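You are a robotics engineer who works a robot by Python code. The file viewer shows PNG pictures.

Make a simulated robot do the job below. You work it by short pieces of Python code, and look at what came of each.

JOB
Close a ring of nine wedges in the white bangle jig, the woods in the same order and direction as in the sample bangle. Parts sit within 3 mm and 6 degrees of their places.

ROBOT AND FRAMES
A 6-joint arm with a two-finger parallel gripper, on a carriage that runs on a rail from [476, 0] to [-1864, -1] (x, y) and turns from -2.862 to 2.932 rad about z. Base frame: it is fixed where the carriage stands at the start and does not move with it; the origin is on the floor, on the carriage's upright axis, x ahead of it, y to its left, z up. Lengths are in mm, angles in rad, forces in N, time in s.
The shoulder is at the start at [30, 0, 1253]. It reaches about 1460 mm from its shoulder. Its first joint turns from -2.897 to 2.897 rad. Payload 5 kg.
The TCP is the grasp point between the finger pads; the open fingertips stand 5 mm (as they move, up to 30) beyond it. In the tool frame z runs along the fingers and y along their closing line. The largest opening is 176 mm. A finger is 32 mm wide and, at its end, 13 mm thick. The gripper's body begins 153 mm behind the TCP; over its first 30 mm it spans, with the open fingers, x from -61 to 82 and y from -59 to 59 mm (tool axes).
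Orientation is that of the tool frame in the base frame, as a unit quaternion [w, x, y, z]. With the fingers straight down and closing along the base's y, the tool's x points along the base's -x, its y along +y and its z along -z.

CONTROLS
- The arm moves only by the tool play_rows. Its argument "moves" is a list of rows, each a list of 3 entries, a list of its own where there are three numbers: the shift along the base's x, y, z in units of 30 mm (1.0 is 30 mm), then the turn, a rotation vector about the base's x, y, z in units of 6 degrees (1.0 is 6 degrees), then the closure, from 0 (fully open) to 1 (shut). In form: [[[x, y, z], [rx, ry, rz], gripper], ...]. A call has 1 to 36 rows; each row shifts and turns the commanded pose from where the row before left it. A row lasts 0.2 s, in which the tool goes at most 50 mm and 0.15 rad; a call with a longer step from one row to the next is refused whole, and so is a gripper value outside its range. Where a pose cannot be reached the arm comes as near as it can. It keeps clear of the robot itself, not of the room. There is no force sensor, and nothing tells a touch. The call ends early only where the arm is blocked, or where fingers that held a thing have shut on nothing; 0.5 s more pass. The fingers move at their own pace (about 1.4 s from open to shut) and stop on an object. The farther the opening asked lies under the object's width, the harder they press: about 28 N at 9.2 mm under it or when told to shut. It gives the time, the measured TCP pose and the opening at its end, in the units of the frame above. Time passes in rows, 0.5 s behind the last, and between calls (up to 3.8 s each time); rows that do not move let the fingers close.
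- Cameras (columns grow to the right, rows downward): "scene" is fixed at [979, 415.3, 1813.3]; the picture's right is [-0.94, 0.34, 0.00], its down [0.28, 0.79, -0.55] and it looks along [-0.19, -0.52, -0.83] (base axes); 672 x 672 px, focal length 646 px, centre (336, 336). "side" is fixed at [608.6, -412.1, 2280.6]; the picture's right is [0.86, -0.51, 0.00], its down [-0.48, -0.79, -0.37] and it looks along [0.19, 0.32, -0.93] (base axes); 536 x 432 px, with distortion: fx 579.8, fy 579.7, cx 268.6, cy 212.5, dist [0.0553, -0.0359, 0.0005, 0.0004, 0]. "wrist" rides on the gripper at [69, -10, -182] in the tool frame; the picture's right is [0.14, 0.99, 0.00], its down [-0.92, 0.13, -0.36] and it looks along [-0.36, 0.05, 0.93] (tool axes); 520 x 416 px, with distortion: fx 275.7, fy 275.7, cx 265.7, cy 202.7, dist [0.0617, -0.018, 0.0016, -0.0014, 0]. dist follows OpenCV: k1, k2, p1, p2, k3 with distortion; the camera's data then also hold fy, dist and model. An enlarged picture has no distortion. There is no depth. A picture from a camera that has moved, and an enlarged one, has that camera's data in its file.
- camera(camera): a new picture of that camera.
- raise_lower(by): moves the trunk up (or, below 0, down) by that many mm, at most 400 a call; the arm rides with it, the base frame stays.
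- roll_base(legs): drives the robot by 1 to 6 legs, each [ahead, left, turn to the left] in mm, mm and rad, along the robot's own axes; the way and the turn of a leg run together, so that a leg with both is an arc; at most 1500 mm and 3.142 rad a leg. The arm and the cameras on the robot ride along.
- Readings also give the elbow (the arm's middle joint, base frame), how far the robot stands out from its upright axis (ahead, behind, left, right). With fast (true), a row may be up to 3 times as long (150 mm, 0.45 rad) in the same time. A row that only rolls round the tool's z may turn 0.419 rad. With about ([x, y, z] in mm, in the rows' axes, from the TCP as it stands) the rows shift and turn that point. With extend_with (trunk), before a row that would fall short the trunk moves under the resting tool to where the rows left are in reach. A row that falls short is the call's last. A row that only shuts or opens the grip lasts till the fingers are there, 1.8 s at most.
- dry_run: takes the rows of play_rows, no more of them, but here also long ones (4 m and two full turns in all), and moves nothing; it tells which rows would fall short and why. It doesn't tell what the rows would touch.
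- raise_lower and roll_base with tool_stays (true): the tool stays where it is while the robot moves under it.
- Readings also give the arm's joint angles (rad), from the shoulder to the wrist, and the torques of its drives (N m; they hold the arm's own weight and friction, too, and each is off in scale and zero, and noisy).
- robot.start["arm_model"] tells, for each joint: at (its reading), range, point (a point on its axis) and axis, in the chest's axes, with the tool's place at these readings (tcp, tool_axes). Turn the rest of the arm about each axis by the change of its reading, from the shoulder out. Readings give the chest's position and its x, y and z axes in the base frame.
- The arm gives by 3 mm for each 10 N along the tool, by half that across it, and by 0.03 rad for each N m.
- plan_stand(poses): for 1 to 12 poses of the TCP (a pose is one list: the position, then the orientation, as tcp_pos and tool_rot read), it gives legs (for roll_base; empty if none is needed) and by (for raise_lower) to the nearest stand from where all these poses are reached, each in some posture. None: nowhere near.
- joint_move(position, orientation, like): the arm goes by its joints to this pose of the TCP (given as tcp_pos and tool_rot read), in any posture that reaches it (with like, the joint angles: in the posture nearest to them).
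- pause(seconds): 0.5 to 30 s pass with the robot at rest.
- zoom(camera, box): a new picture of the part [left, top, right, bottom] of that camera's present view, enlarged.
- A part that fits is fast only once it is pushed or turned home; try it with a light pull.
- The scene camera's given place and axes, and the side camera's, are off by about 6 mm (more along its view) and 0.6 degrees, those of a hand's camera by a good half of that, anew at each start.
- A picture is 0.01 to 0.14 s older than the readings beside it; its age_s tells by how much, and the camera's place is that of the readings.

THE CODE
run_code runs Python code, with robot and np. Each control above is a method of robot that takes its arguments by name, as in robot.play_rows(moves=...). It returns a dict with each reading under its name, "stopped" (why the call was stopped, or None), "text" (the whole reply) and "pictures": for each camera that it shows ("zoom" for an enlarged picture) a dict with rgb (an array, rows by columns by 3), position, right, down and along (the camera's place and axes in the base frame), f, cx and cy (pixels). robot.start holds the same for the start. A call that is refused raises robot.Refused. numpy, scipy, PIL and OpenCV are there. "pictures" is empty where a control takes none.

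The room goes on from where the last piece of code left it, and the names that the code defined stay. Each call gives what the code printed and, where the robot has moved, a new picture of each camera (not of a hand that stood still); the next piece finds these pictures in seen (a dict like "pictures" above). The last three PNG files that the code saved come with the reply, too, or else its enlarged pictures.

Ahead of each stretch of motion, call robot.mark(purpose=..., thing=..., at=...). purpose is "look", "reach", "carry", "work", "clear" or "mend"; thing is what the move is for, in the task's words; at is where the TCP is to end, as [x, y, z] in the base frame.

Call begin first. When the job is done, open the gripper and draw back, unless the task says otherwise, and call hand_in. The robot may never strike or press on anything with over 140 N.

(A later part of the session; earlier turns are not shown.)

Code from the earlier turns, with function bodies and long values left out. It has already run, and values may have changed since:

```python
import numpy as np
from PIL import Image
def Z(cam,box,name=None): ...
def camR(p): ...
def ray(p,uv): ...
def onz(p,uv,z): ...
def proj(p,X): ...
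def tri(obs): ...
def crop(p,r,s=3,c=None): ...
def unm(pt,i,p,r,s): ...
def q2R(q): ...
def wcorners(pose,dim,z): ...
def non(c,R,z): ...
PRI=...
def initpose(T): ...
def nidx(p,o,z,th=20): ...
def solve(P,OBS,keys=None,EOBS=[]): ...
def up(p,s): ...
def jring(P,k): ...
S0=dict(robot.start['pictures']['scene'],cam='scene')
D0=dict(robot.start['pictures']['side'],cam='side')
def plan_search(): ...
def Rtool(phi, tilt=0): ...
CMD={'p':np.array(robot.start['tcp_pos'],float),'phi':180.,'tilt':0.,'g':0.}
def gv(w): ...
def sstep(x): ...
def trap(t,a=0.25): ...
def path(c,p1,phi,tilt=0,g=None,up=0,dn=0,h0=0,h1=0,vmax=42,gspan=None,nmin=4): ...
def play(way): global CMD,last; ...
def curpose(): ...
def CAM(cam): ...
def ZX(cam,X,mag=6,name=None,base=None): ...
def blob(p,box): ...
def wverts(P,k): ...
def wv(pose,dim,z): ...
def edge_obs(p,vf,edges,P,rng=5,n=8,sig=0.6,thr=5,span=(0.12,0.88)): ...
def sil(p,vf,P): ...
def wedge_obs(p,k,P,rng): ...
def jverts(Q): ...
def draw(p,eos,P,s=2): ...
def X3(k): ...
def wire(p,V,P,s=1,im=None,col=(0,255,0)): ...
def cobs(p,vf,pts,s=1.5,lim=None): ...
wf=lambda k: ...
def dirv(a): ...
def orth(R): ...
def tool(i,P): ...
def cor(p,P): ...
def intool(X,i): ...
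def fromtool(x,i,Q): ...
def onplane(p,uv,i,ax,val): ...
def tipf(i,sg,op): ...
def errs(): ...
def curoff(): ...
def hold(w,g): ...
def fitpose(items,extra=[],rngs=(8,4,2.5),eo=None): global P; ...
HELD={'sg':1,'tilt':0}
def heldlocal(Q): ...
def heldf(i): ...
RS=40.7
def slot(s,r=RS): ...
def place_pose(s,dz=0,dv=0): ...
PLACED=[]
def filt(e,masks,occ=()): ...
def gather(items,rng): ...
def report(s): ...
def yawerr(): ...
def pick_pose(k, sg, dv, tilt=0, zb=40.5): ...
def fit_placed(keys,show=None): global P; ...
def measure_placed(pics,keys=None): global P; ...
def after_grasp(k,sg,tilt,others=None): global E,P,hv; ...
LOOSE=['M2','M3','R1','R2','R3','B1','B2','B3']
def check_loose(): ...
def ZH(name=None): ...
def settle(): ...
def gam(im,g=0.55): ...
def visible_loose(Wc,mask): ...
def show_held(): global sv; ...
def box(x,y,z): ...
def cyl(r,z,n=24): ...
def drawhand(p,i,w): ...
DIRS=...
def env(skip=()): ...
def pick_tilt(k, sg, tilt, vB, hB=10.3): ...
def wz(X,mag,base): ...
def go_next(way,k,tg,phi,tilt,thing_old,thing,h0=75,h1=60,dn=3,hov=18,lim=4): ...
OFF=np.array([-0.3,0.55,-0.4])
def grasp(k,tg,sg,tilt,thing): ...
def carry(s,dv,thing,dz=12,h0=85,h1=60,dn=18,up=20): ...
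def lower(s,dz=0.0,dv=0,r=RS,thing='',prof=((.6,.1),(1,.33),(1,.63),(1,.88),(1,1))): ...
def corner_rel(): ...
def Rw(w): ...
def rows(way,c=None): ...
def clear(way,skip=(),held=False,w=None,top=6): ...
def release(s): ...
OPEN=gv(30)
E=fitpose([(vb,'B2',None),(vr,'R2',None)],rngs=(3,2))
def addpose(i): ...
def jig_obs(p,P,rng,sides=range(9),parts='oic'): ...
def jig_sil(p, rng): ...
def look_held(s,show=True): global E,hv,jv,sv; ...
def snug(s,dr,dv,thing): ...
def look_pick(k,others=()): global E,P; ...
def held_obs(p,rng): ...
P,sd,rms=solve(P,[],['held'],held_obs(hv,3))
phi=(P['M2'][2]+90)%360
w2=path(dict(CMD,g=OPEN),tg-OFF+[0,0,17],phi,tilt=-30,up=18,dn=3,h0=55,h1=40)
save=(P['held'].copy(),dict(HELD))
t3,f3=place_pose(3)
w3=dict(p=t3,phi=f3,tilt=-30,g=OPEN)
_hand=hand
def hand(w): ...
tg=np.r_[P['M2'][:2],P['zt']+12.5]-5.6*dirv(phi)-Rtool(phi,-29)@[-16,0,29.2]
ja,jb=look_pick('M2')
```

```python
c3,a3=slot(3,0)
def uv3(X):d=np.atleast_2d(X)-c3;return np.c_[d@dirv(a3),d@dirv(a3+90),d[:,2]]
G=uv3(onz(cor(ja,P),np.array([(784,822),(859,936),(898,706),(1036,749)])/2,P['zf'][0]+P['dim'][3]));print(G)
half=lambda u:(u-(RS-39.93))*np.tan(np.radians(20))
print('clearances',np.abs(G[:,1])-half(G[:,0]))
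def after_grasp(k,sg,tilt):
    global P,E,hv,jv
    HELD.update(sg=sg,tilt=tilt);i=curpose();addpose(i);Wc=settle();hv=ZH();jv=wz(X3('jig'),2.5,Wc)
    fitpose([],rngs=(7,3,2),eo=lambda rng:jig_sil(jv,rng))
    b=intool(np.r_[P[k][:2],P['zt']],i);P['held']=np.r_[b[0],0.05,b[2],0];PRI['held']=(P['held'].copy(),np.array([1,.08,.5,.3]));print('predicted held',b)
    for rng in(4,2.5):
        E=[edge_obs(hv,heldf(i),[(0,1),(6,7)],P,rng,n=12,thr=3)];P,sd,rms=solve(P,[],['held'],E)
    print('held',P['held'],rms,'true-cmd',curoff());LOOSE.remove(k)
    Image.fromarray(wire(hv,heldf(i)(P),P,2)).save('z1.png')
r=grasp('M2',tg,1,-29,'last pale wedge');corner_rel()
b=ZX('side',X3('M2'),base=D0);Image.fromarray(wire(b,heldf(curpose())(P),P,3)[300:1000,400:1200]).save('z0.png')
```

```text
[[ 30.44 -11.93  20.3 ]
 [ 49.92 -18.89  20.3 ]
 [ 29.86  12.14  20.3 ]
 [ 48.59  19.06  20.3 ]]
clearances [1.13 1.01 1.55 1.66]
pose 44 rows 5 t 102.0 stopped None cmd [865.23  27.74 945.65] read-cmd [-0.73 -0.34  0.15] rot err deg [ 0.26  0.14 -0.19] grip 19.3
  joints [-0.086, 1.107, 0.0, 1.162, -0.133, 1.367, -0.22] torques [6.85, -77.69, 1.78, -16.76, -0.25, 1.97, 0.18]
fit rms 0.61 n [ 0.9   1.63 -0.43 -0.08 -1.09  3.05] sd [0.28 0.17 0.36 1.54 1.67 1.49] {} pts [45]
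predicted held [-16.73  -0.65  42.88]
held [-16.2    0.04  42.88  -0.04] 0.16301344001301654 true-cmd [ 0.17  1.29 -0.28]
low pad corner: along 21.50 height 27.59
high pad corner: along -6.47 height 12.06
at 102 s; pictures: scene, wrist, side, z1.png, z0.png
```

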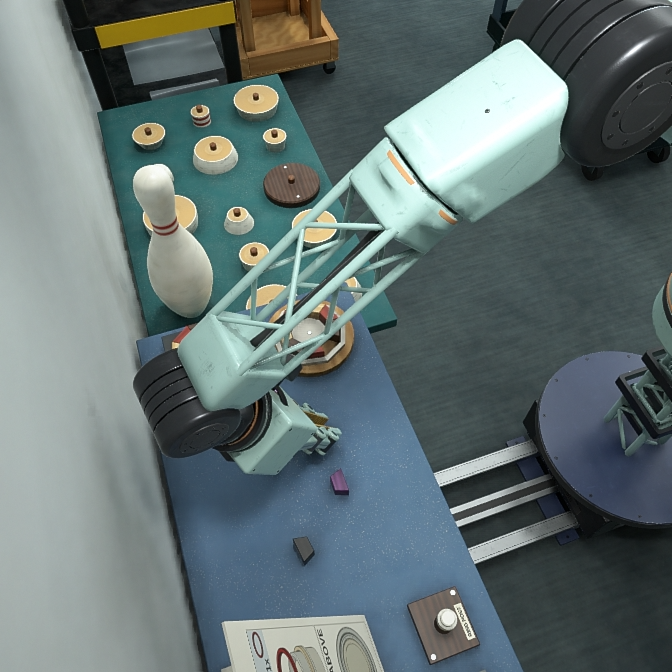

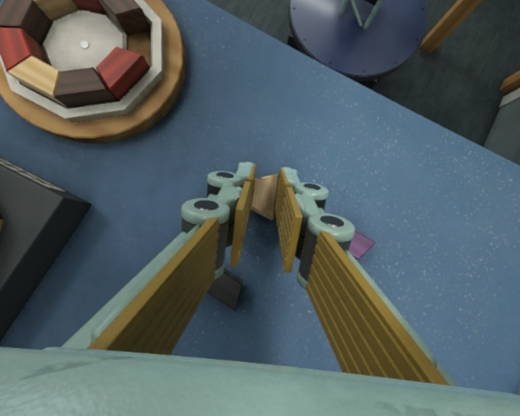

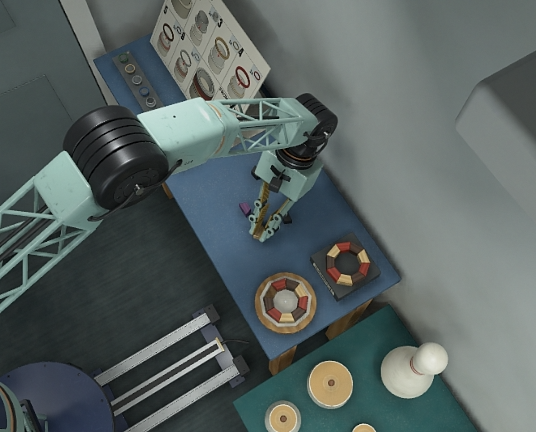

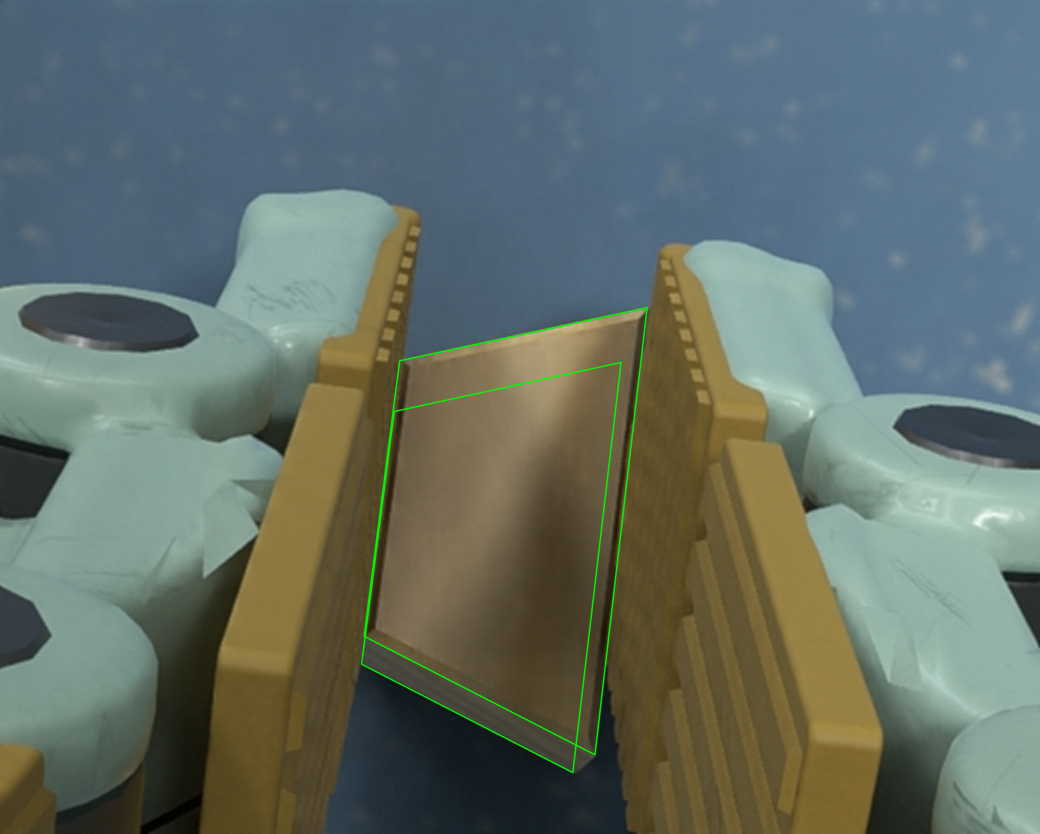

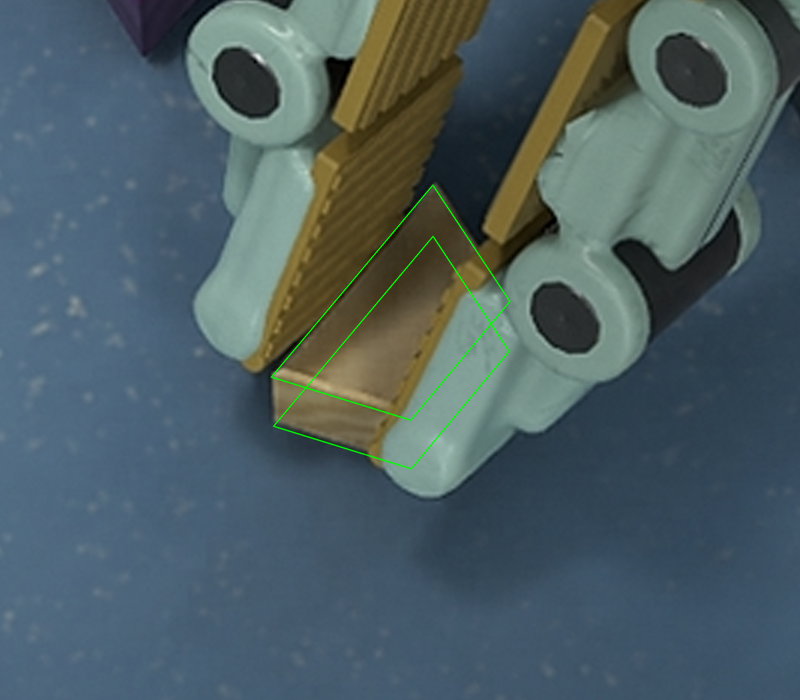

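```python
t3,f3=place_pose(3,25.5,0.4);t3=t3+1.2*dirv(a3)
way=path(CMD,t3-OFF,f3,tilt=-29,up=15,dn=4,h0=60,h1=28,vmax=30);way.append(way[-1])
b=clear(way,held=True);assert min(v[0] for v in b.values())>3.5
robot.mark(purpose='carry',thing='last pale wedge',at=place_pose(3)[0].tolist())
r=play(way);new=look_held(3)
b=ZX('side',np.r_[P['jig'][:2],930],base=D0);Image.fromarray(np.hstack([wire(b,heldf(curpose())(P),P,2)[:820],draw(jv,E,P,2)[:820]])).save('z1.png')
```

```text
[('s4', (5.0, 'held', 10)), ('s2', (5.2, 'held', 10)), ('jig', (18.0, 'held', 10)), ('wall', (22.2, 'wrist', 1)), ('P', (22.9, 'kn1', 0)), ('s5', (24.6, 'held', 11))]
pose 45 rows 12 t 104.9 stopped None cmd [ 805.65 -115.18  984.42] read-cmd [-1.65 -0.52 -0.92] rot err deg [ 0.04 -0.2  -0.05] grip 19.3
  joints [0.038, 0.963, 0.0, 1.422, -0.283, 1.204, -0.403] torques [6.98, -71.93, 0.63, -15.32, -0.54, 1.86, 0.22]
fit rms 0.33 n [ 1.55  0.18  0.06 -0.61  1.21  0.88] sd [0.18 0.24 0.39 1.73 1.74 1.7 ] {} pts [37]
fit rms 0.31 n [ 1.54  0.1   0.11 -0.71  1.36  1.25] sd [0.16 0.18 0.24 1.71 1.71 1.52] {} pts [37, 37]
held vs channel centre: radial 0.55 tang 0.64 height 25.08 yaw 0.02 bottom z [25.03 25.07 25.12 25.12]
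true-cmd [-0.11 -0.42 -0.8 ]
at 105 s; pictures: scene, wrist, side, z0.png
```

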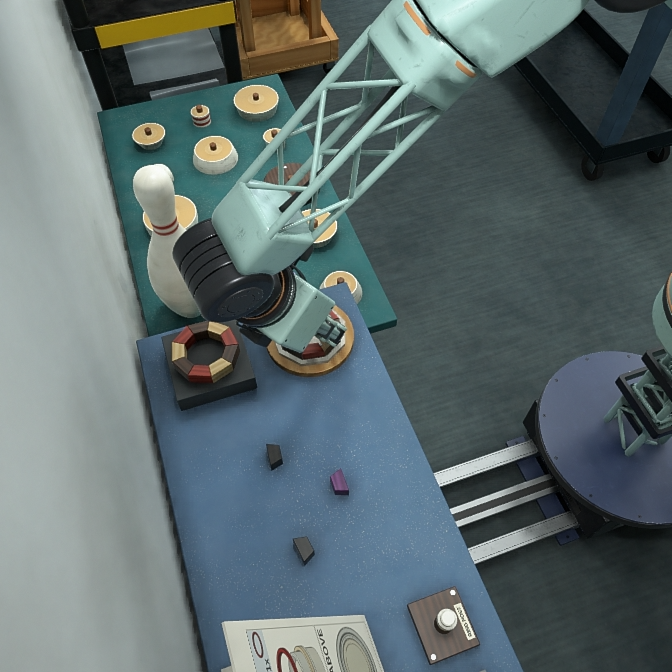

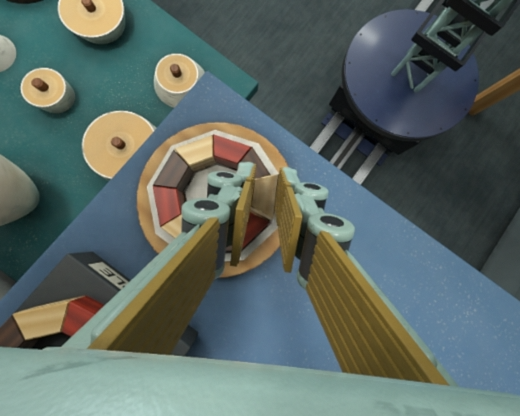

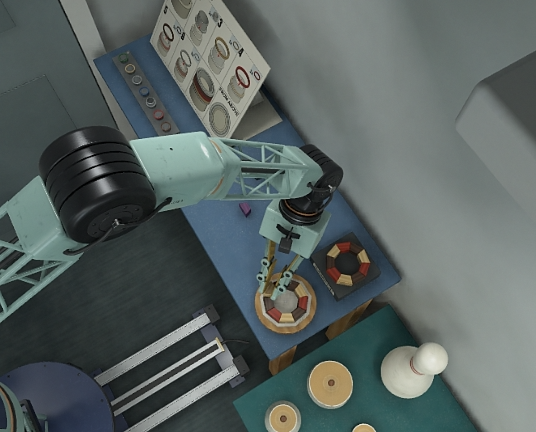

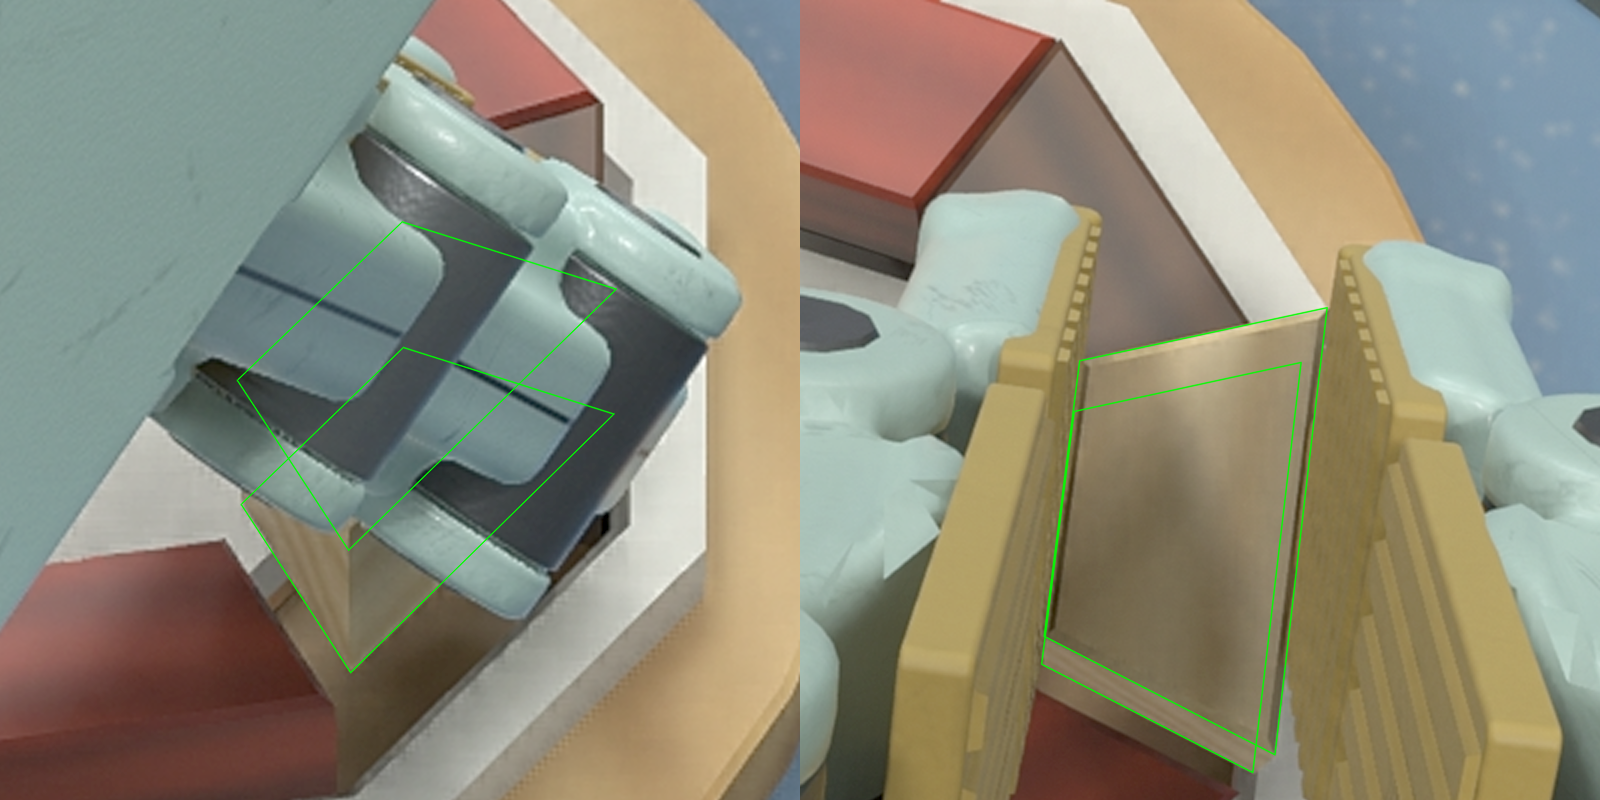

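```python
r=lower(3,dv=0.4,r=40.65,thing='last pale wedge',prof=((.1,.06),(.3,.18),(.7,.33),(1,.5),(1,.67),(1,.82),(1,.94),(1,1)));new=look_held(3)
b=ZX('side',np.r_[P['jig'][:2],930],base=D0);Image.fromarray(np.hstack([up(b,2)[:820],draw(jv,E,P,2)[:820]])).save('z1.png')
```

```text
pose 46 rows 8 t 106.7 stopped None cmd [ 806.17 -115.8   958.13] read-cmd [-1.27 -1.    0.87] rot err deg [-0.07 -0.11  0.18] grip 19.3
  joints [0.038, 0.991, 0.0, 1.421, -0.286, 1.182, -0.394] torques [7.15, -70.53, 0.55, -14.36, -0.17, 1.23, 0.15]
fit rms 0.23 n [ 1.25  1.31 -0.45  0.71  0.66 -0.98] sd [0.14 0.2  0.3  1.75 1.75 1.68] {} pts [40]
fit rms 0.27 n [ 1.27  1.39 -0.14  0.57  0.8  -0.55] sd [0.13 0.14 0.18 1.72 1.71 1.48] {} pts [40, 40]
held vs channel centre: radial 0.39 tang 0.05 height 0.34 yaw 0.05 bottom z [0.31 0.34 0.37 0.36]
true-cmd [0.01 0.4  0.74]
at 107 s; pictures: scene, wrist, side, z0.png
```

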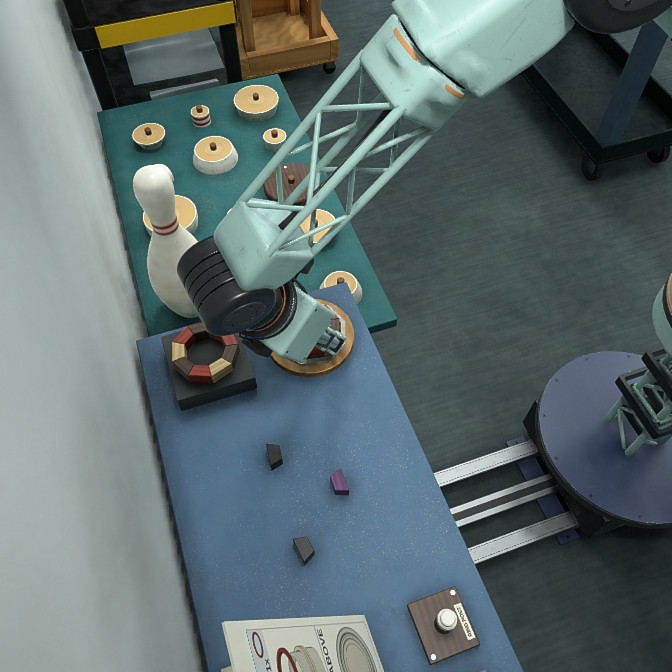

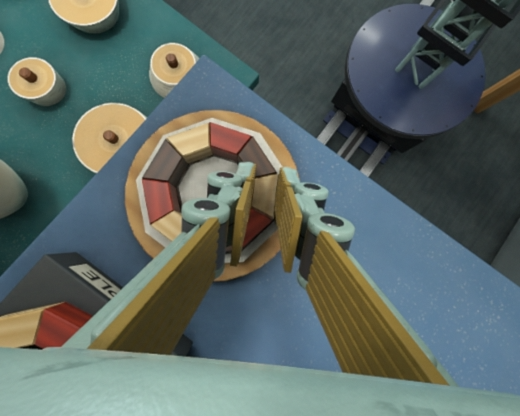

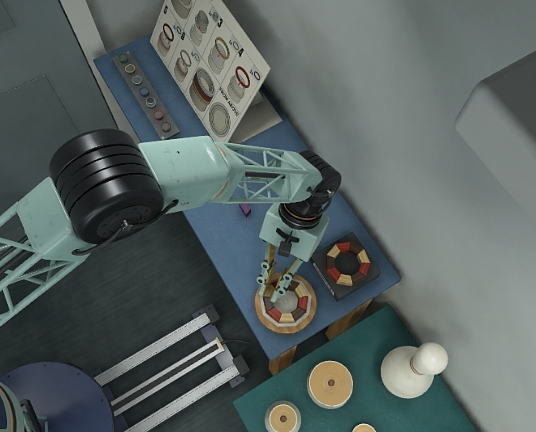

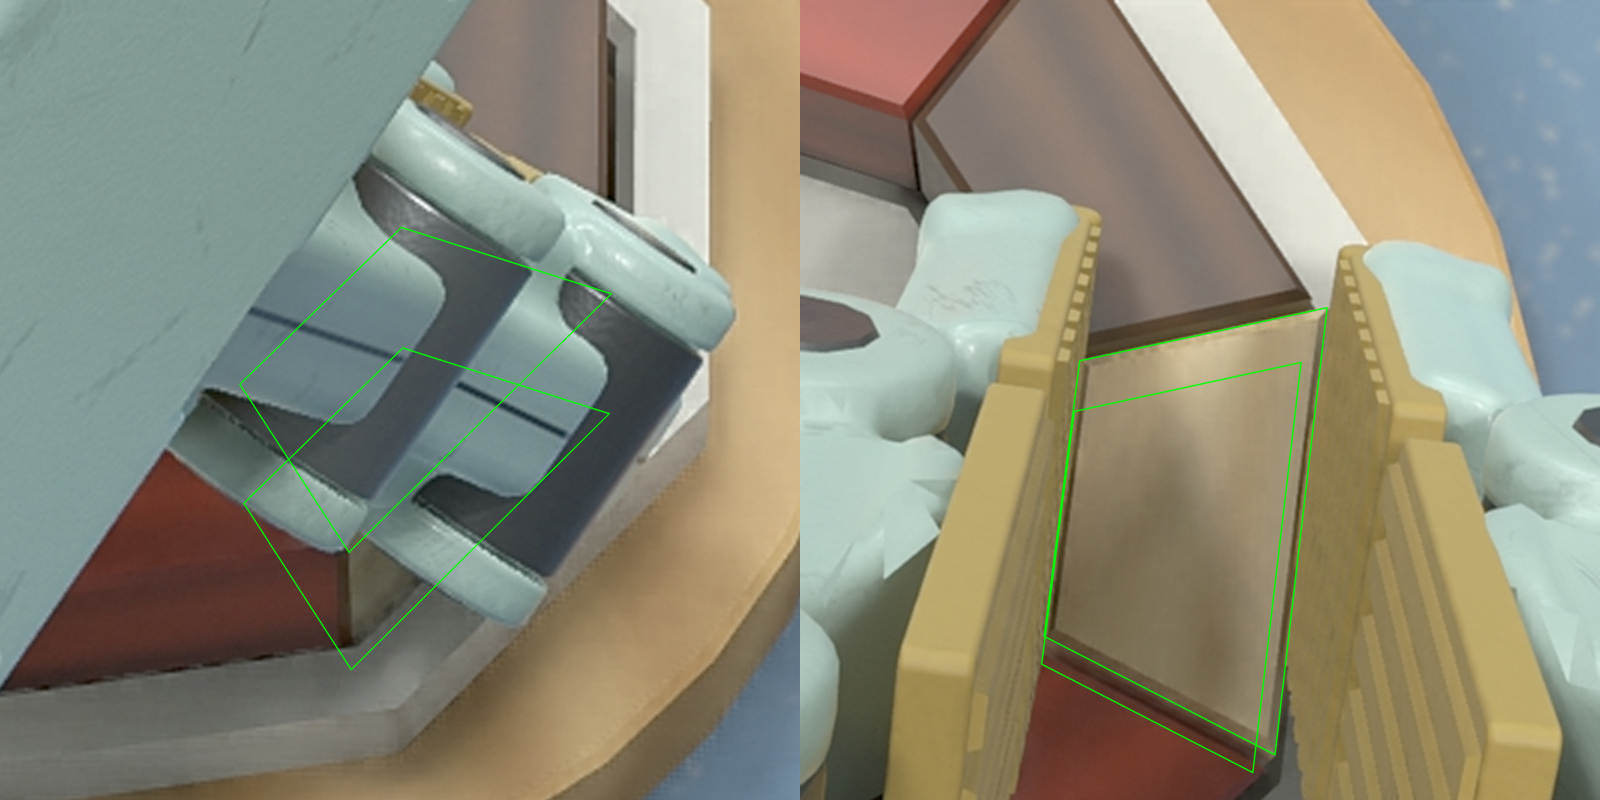

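```python
way=release(3)
end=np.array([700,-70,1080.])
w2=path(way[-1],end,CMD['phi'],tilt=0,g=0,up=22,h0=60,vmax=34,gspan=(0.4,1.0))
_=clear(w2[2:],skip=('s3',))
robot.mark(purpose='clear',thing='ring of wedges in the bangle jig',at=end.tolist())
r=play(way+w2);addpose(curpose());Wc=settle()
fa,fb=fit_placed([]);fw=ZX('wrist',np.r_[P['jig'][:2],925],4,base=Wc)
Image.fromarray(up(fa,2)).save('z0.png');Image.fromarray(up(fb,2.5)).save('z1.png')
Z('scene',[155,240,365,450],'z2.png')
```

```text
[('s2', (35.4, 'tip-1', 0)), ('s4', (38.4, 'tip-1', 0)), ('s1', (42.6, 'tip-1', 0)), ('s5', (46.0, 'tip-1', 0)), ('jig', (47.5, 'tip1', 0)), ('s0', (50.7, 'tip-1', 0))]
pose 47 rows 10 t 109.6 stopped None cmd [ 700.  -70. 1080.] read-cmd [ 0.  -1.7  0.9] rot err deg [-0.25  0.05  0.11] grip 175.9
  joints [0.105, 0.55, 0.0, 2.011, -0.003, 0.579, -0.627] torques [7.64, -52.11, 0.78, -13.78, 0.18, 0.14, 0.19]
at 110 s; pictures: scene, wrist, side, z0.png, z1.png, z2.png
```

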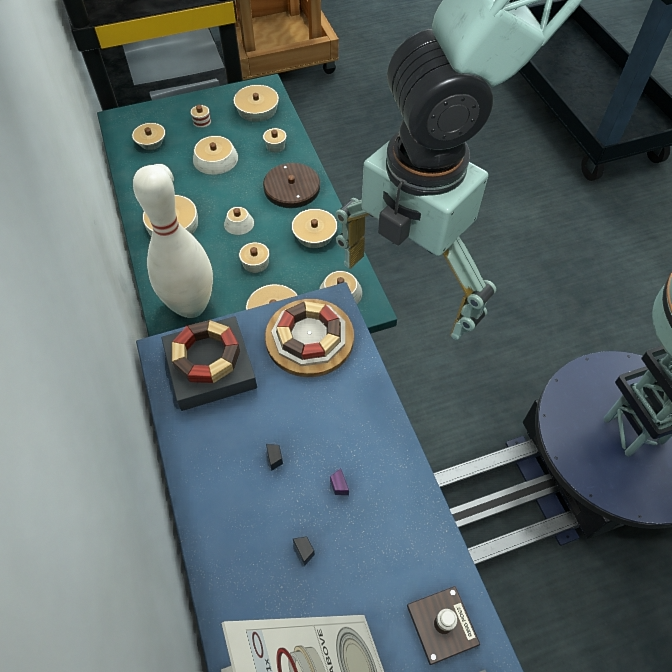

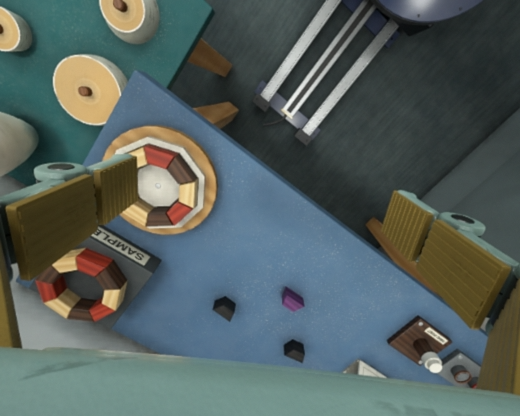

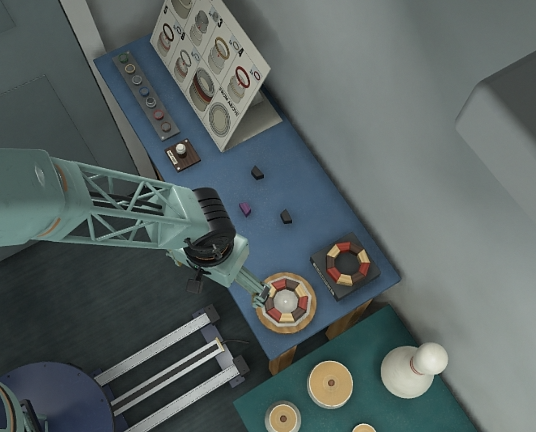

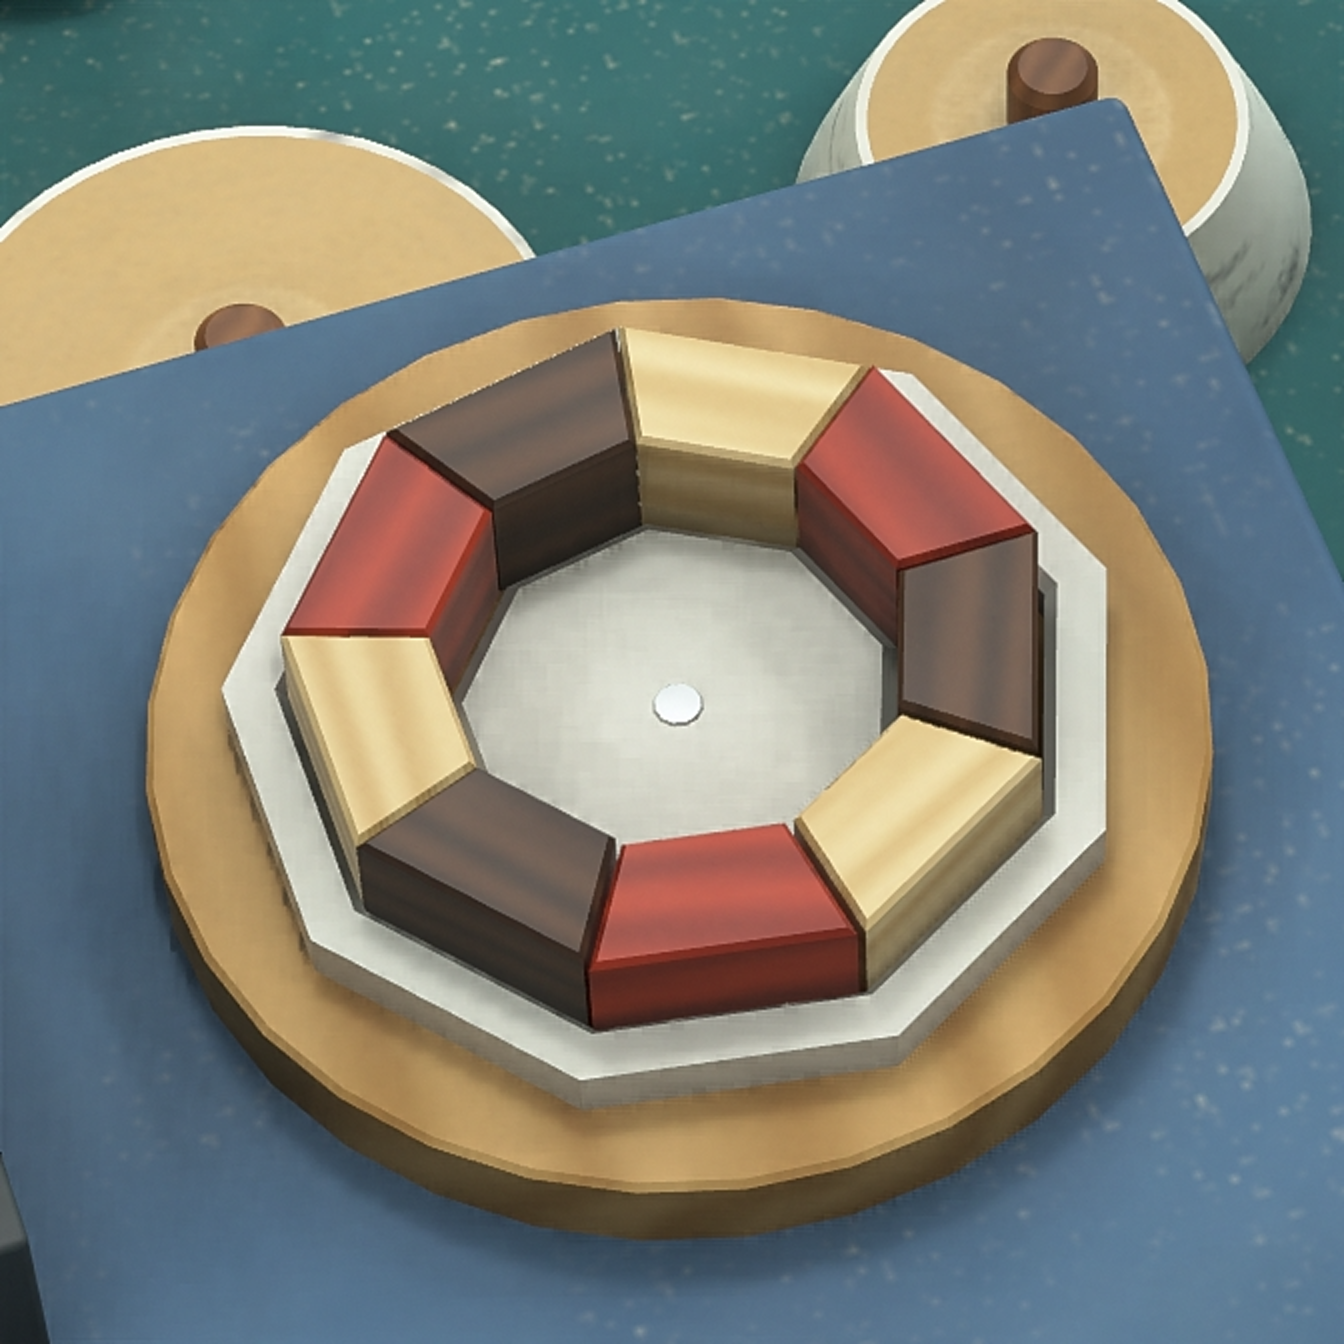

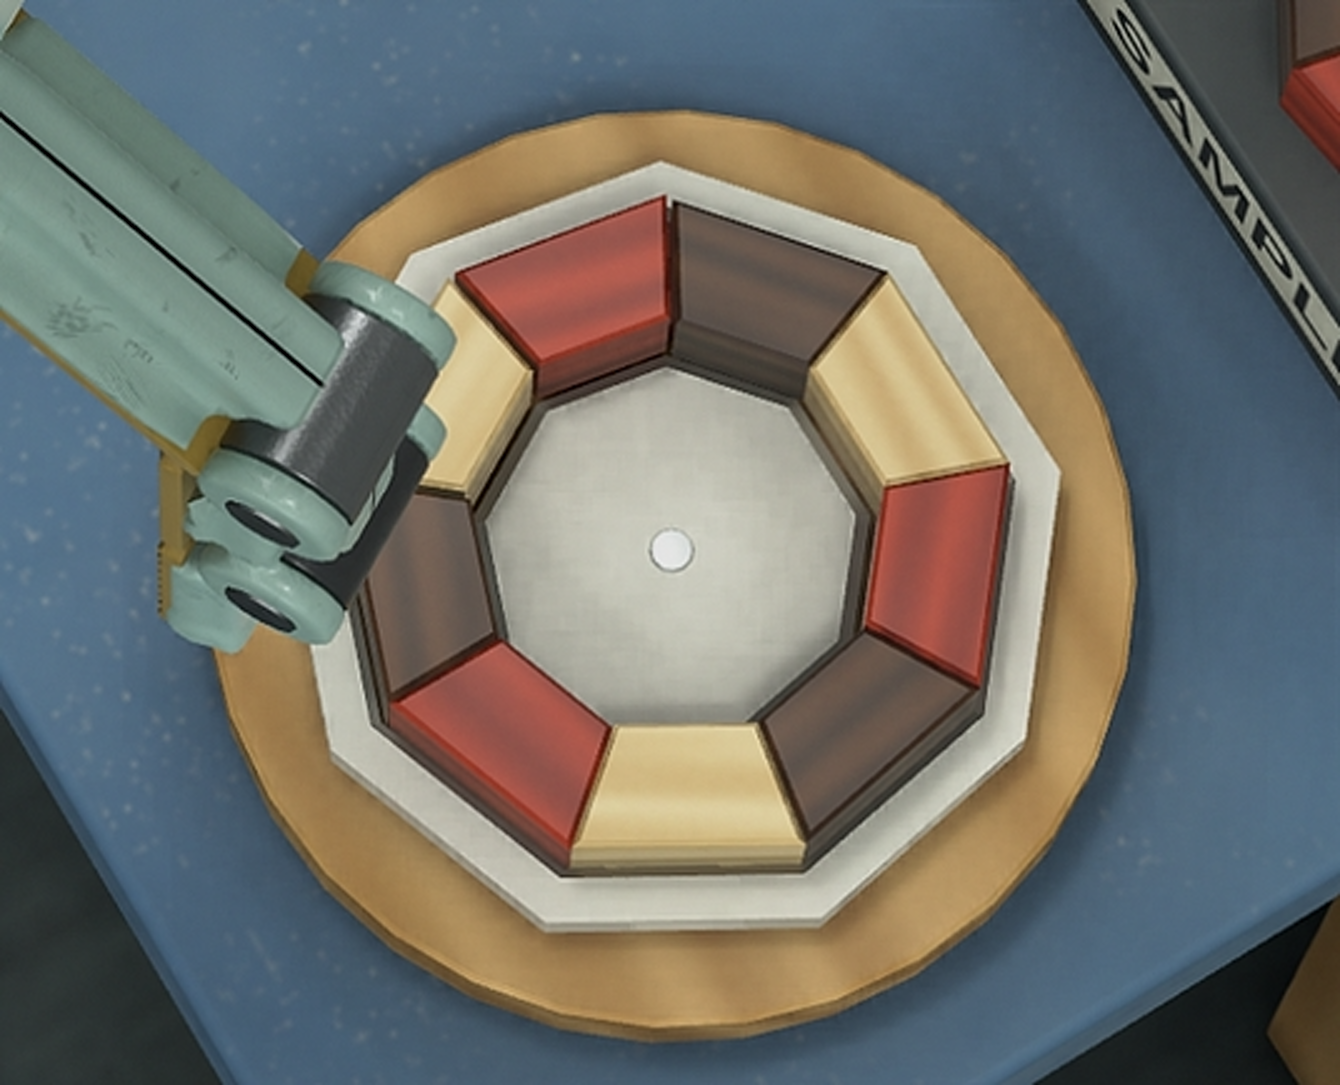

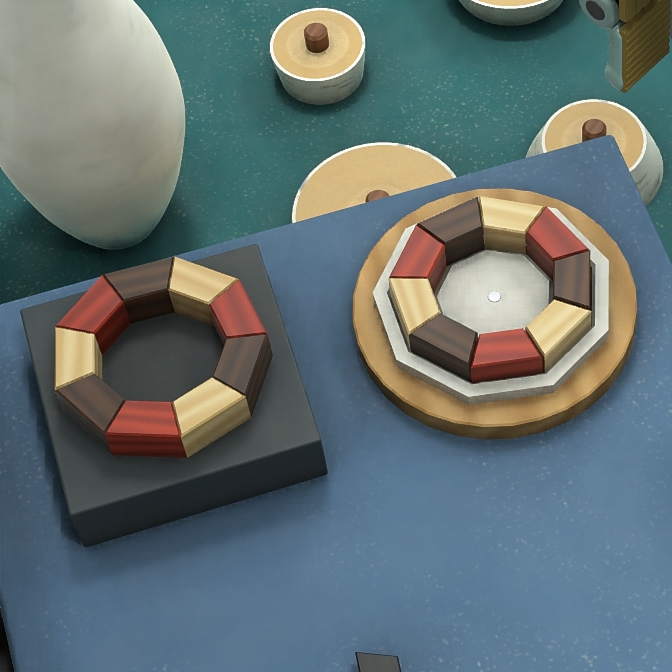

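```python
measure_placed([fa],sorted(PLACED))
Sf=CAM('scene')
Image.fromarray(np.hstack([S0['rgb'],Sf['rgb'],(np.abs(Sf['rgb'].astype(int)-S0['rgb']).clip(0,80)*3).astype(np.uint8)])).save('z0.png')
```

```text
s0 radial 0.63 tang -1.10 yaw 2.17 rms 1.44
s1 radial -0.10 tang -0.58 yaw -0.75 rms 0.78
s2 radial 0.18 tang 0.36 yaw -0.15 rms 1.08
s3 radial 0.44 tang 0.22 yaw -0.17 rms 0.75
s4 radial 0.36 tang -0.04 yaw 1.93 rms 1.77
s5 radial 0.21 tang 1.05 yaw -0.37 rms 1.24
s6 radial 0.76 tang 0.28 yaw -0.45 rms 1.34
s7 radial 0.75 tang 0.66 yaw 0.37 rms 1.23
s8 radial 0.84 tang 0.00 yaw -0.19 rms 0.37
at 110 s; pictures: none, as the robot has not moved
```

View /workdir/runs/start0/z0.png

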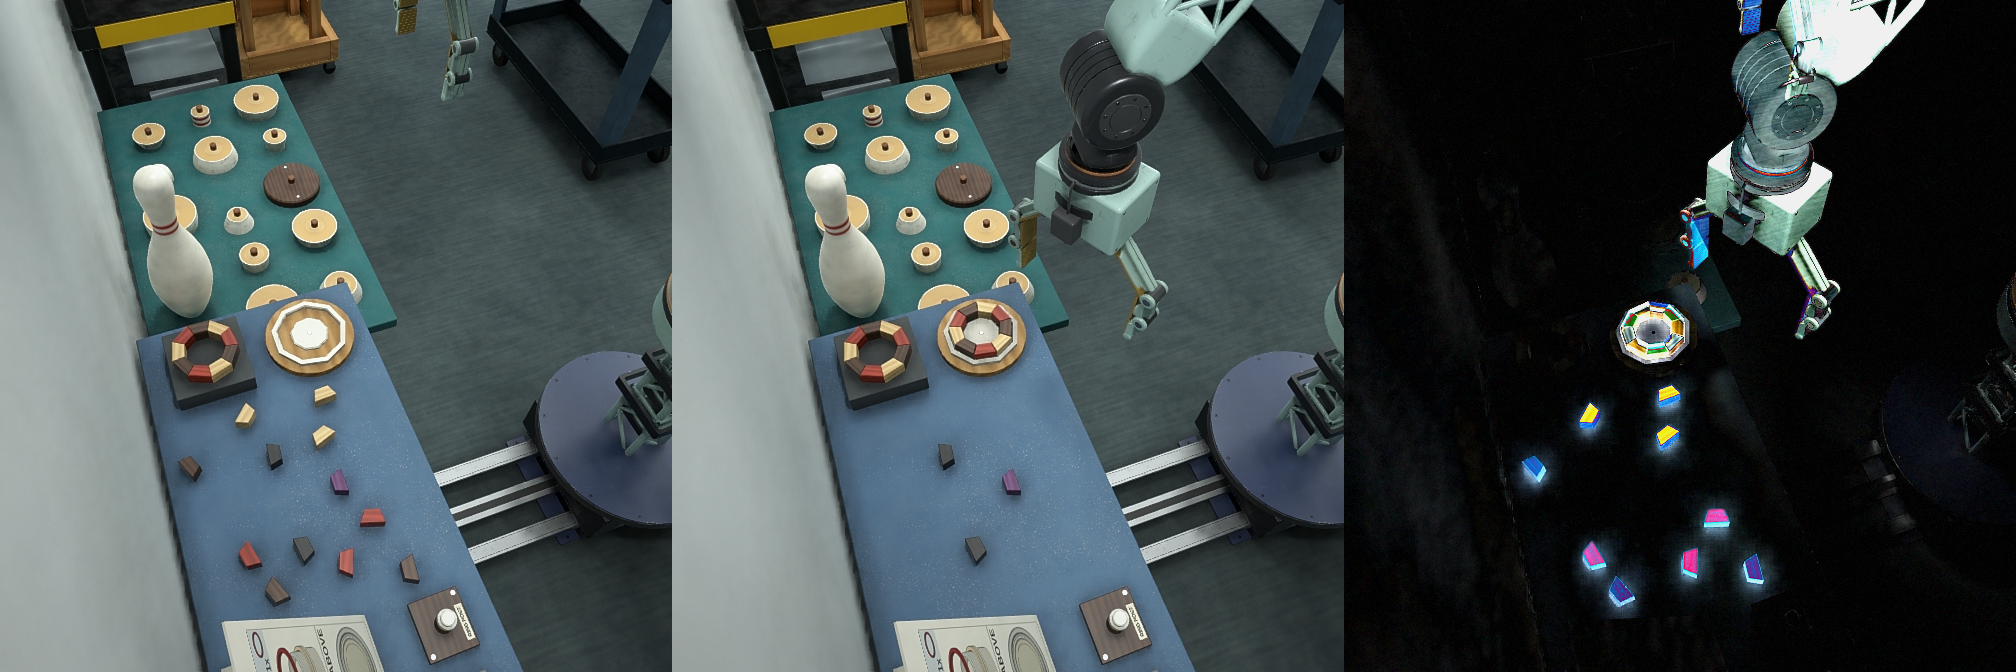

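Request:
hand_in()

```text
Handed in.
```

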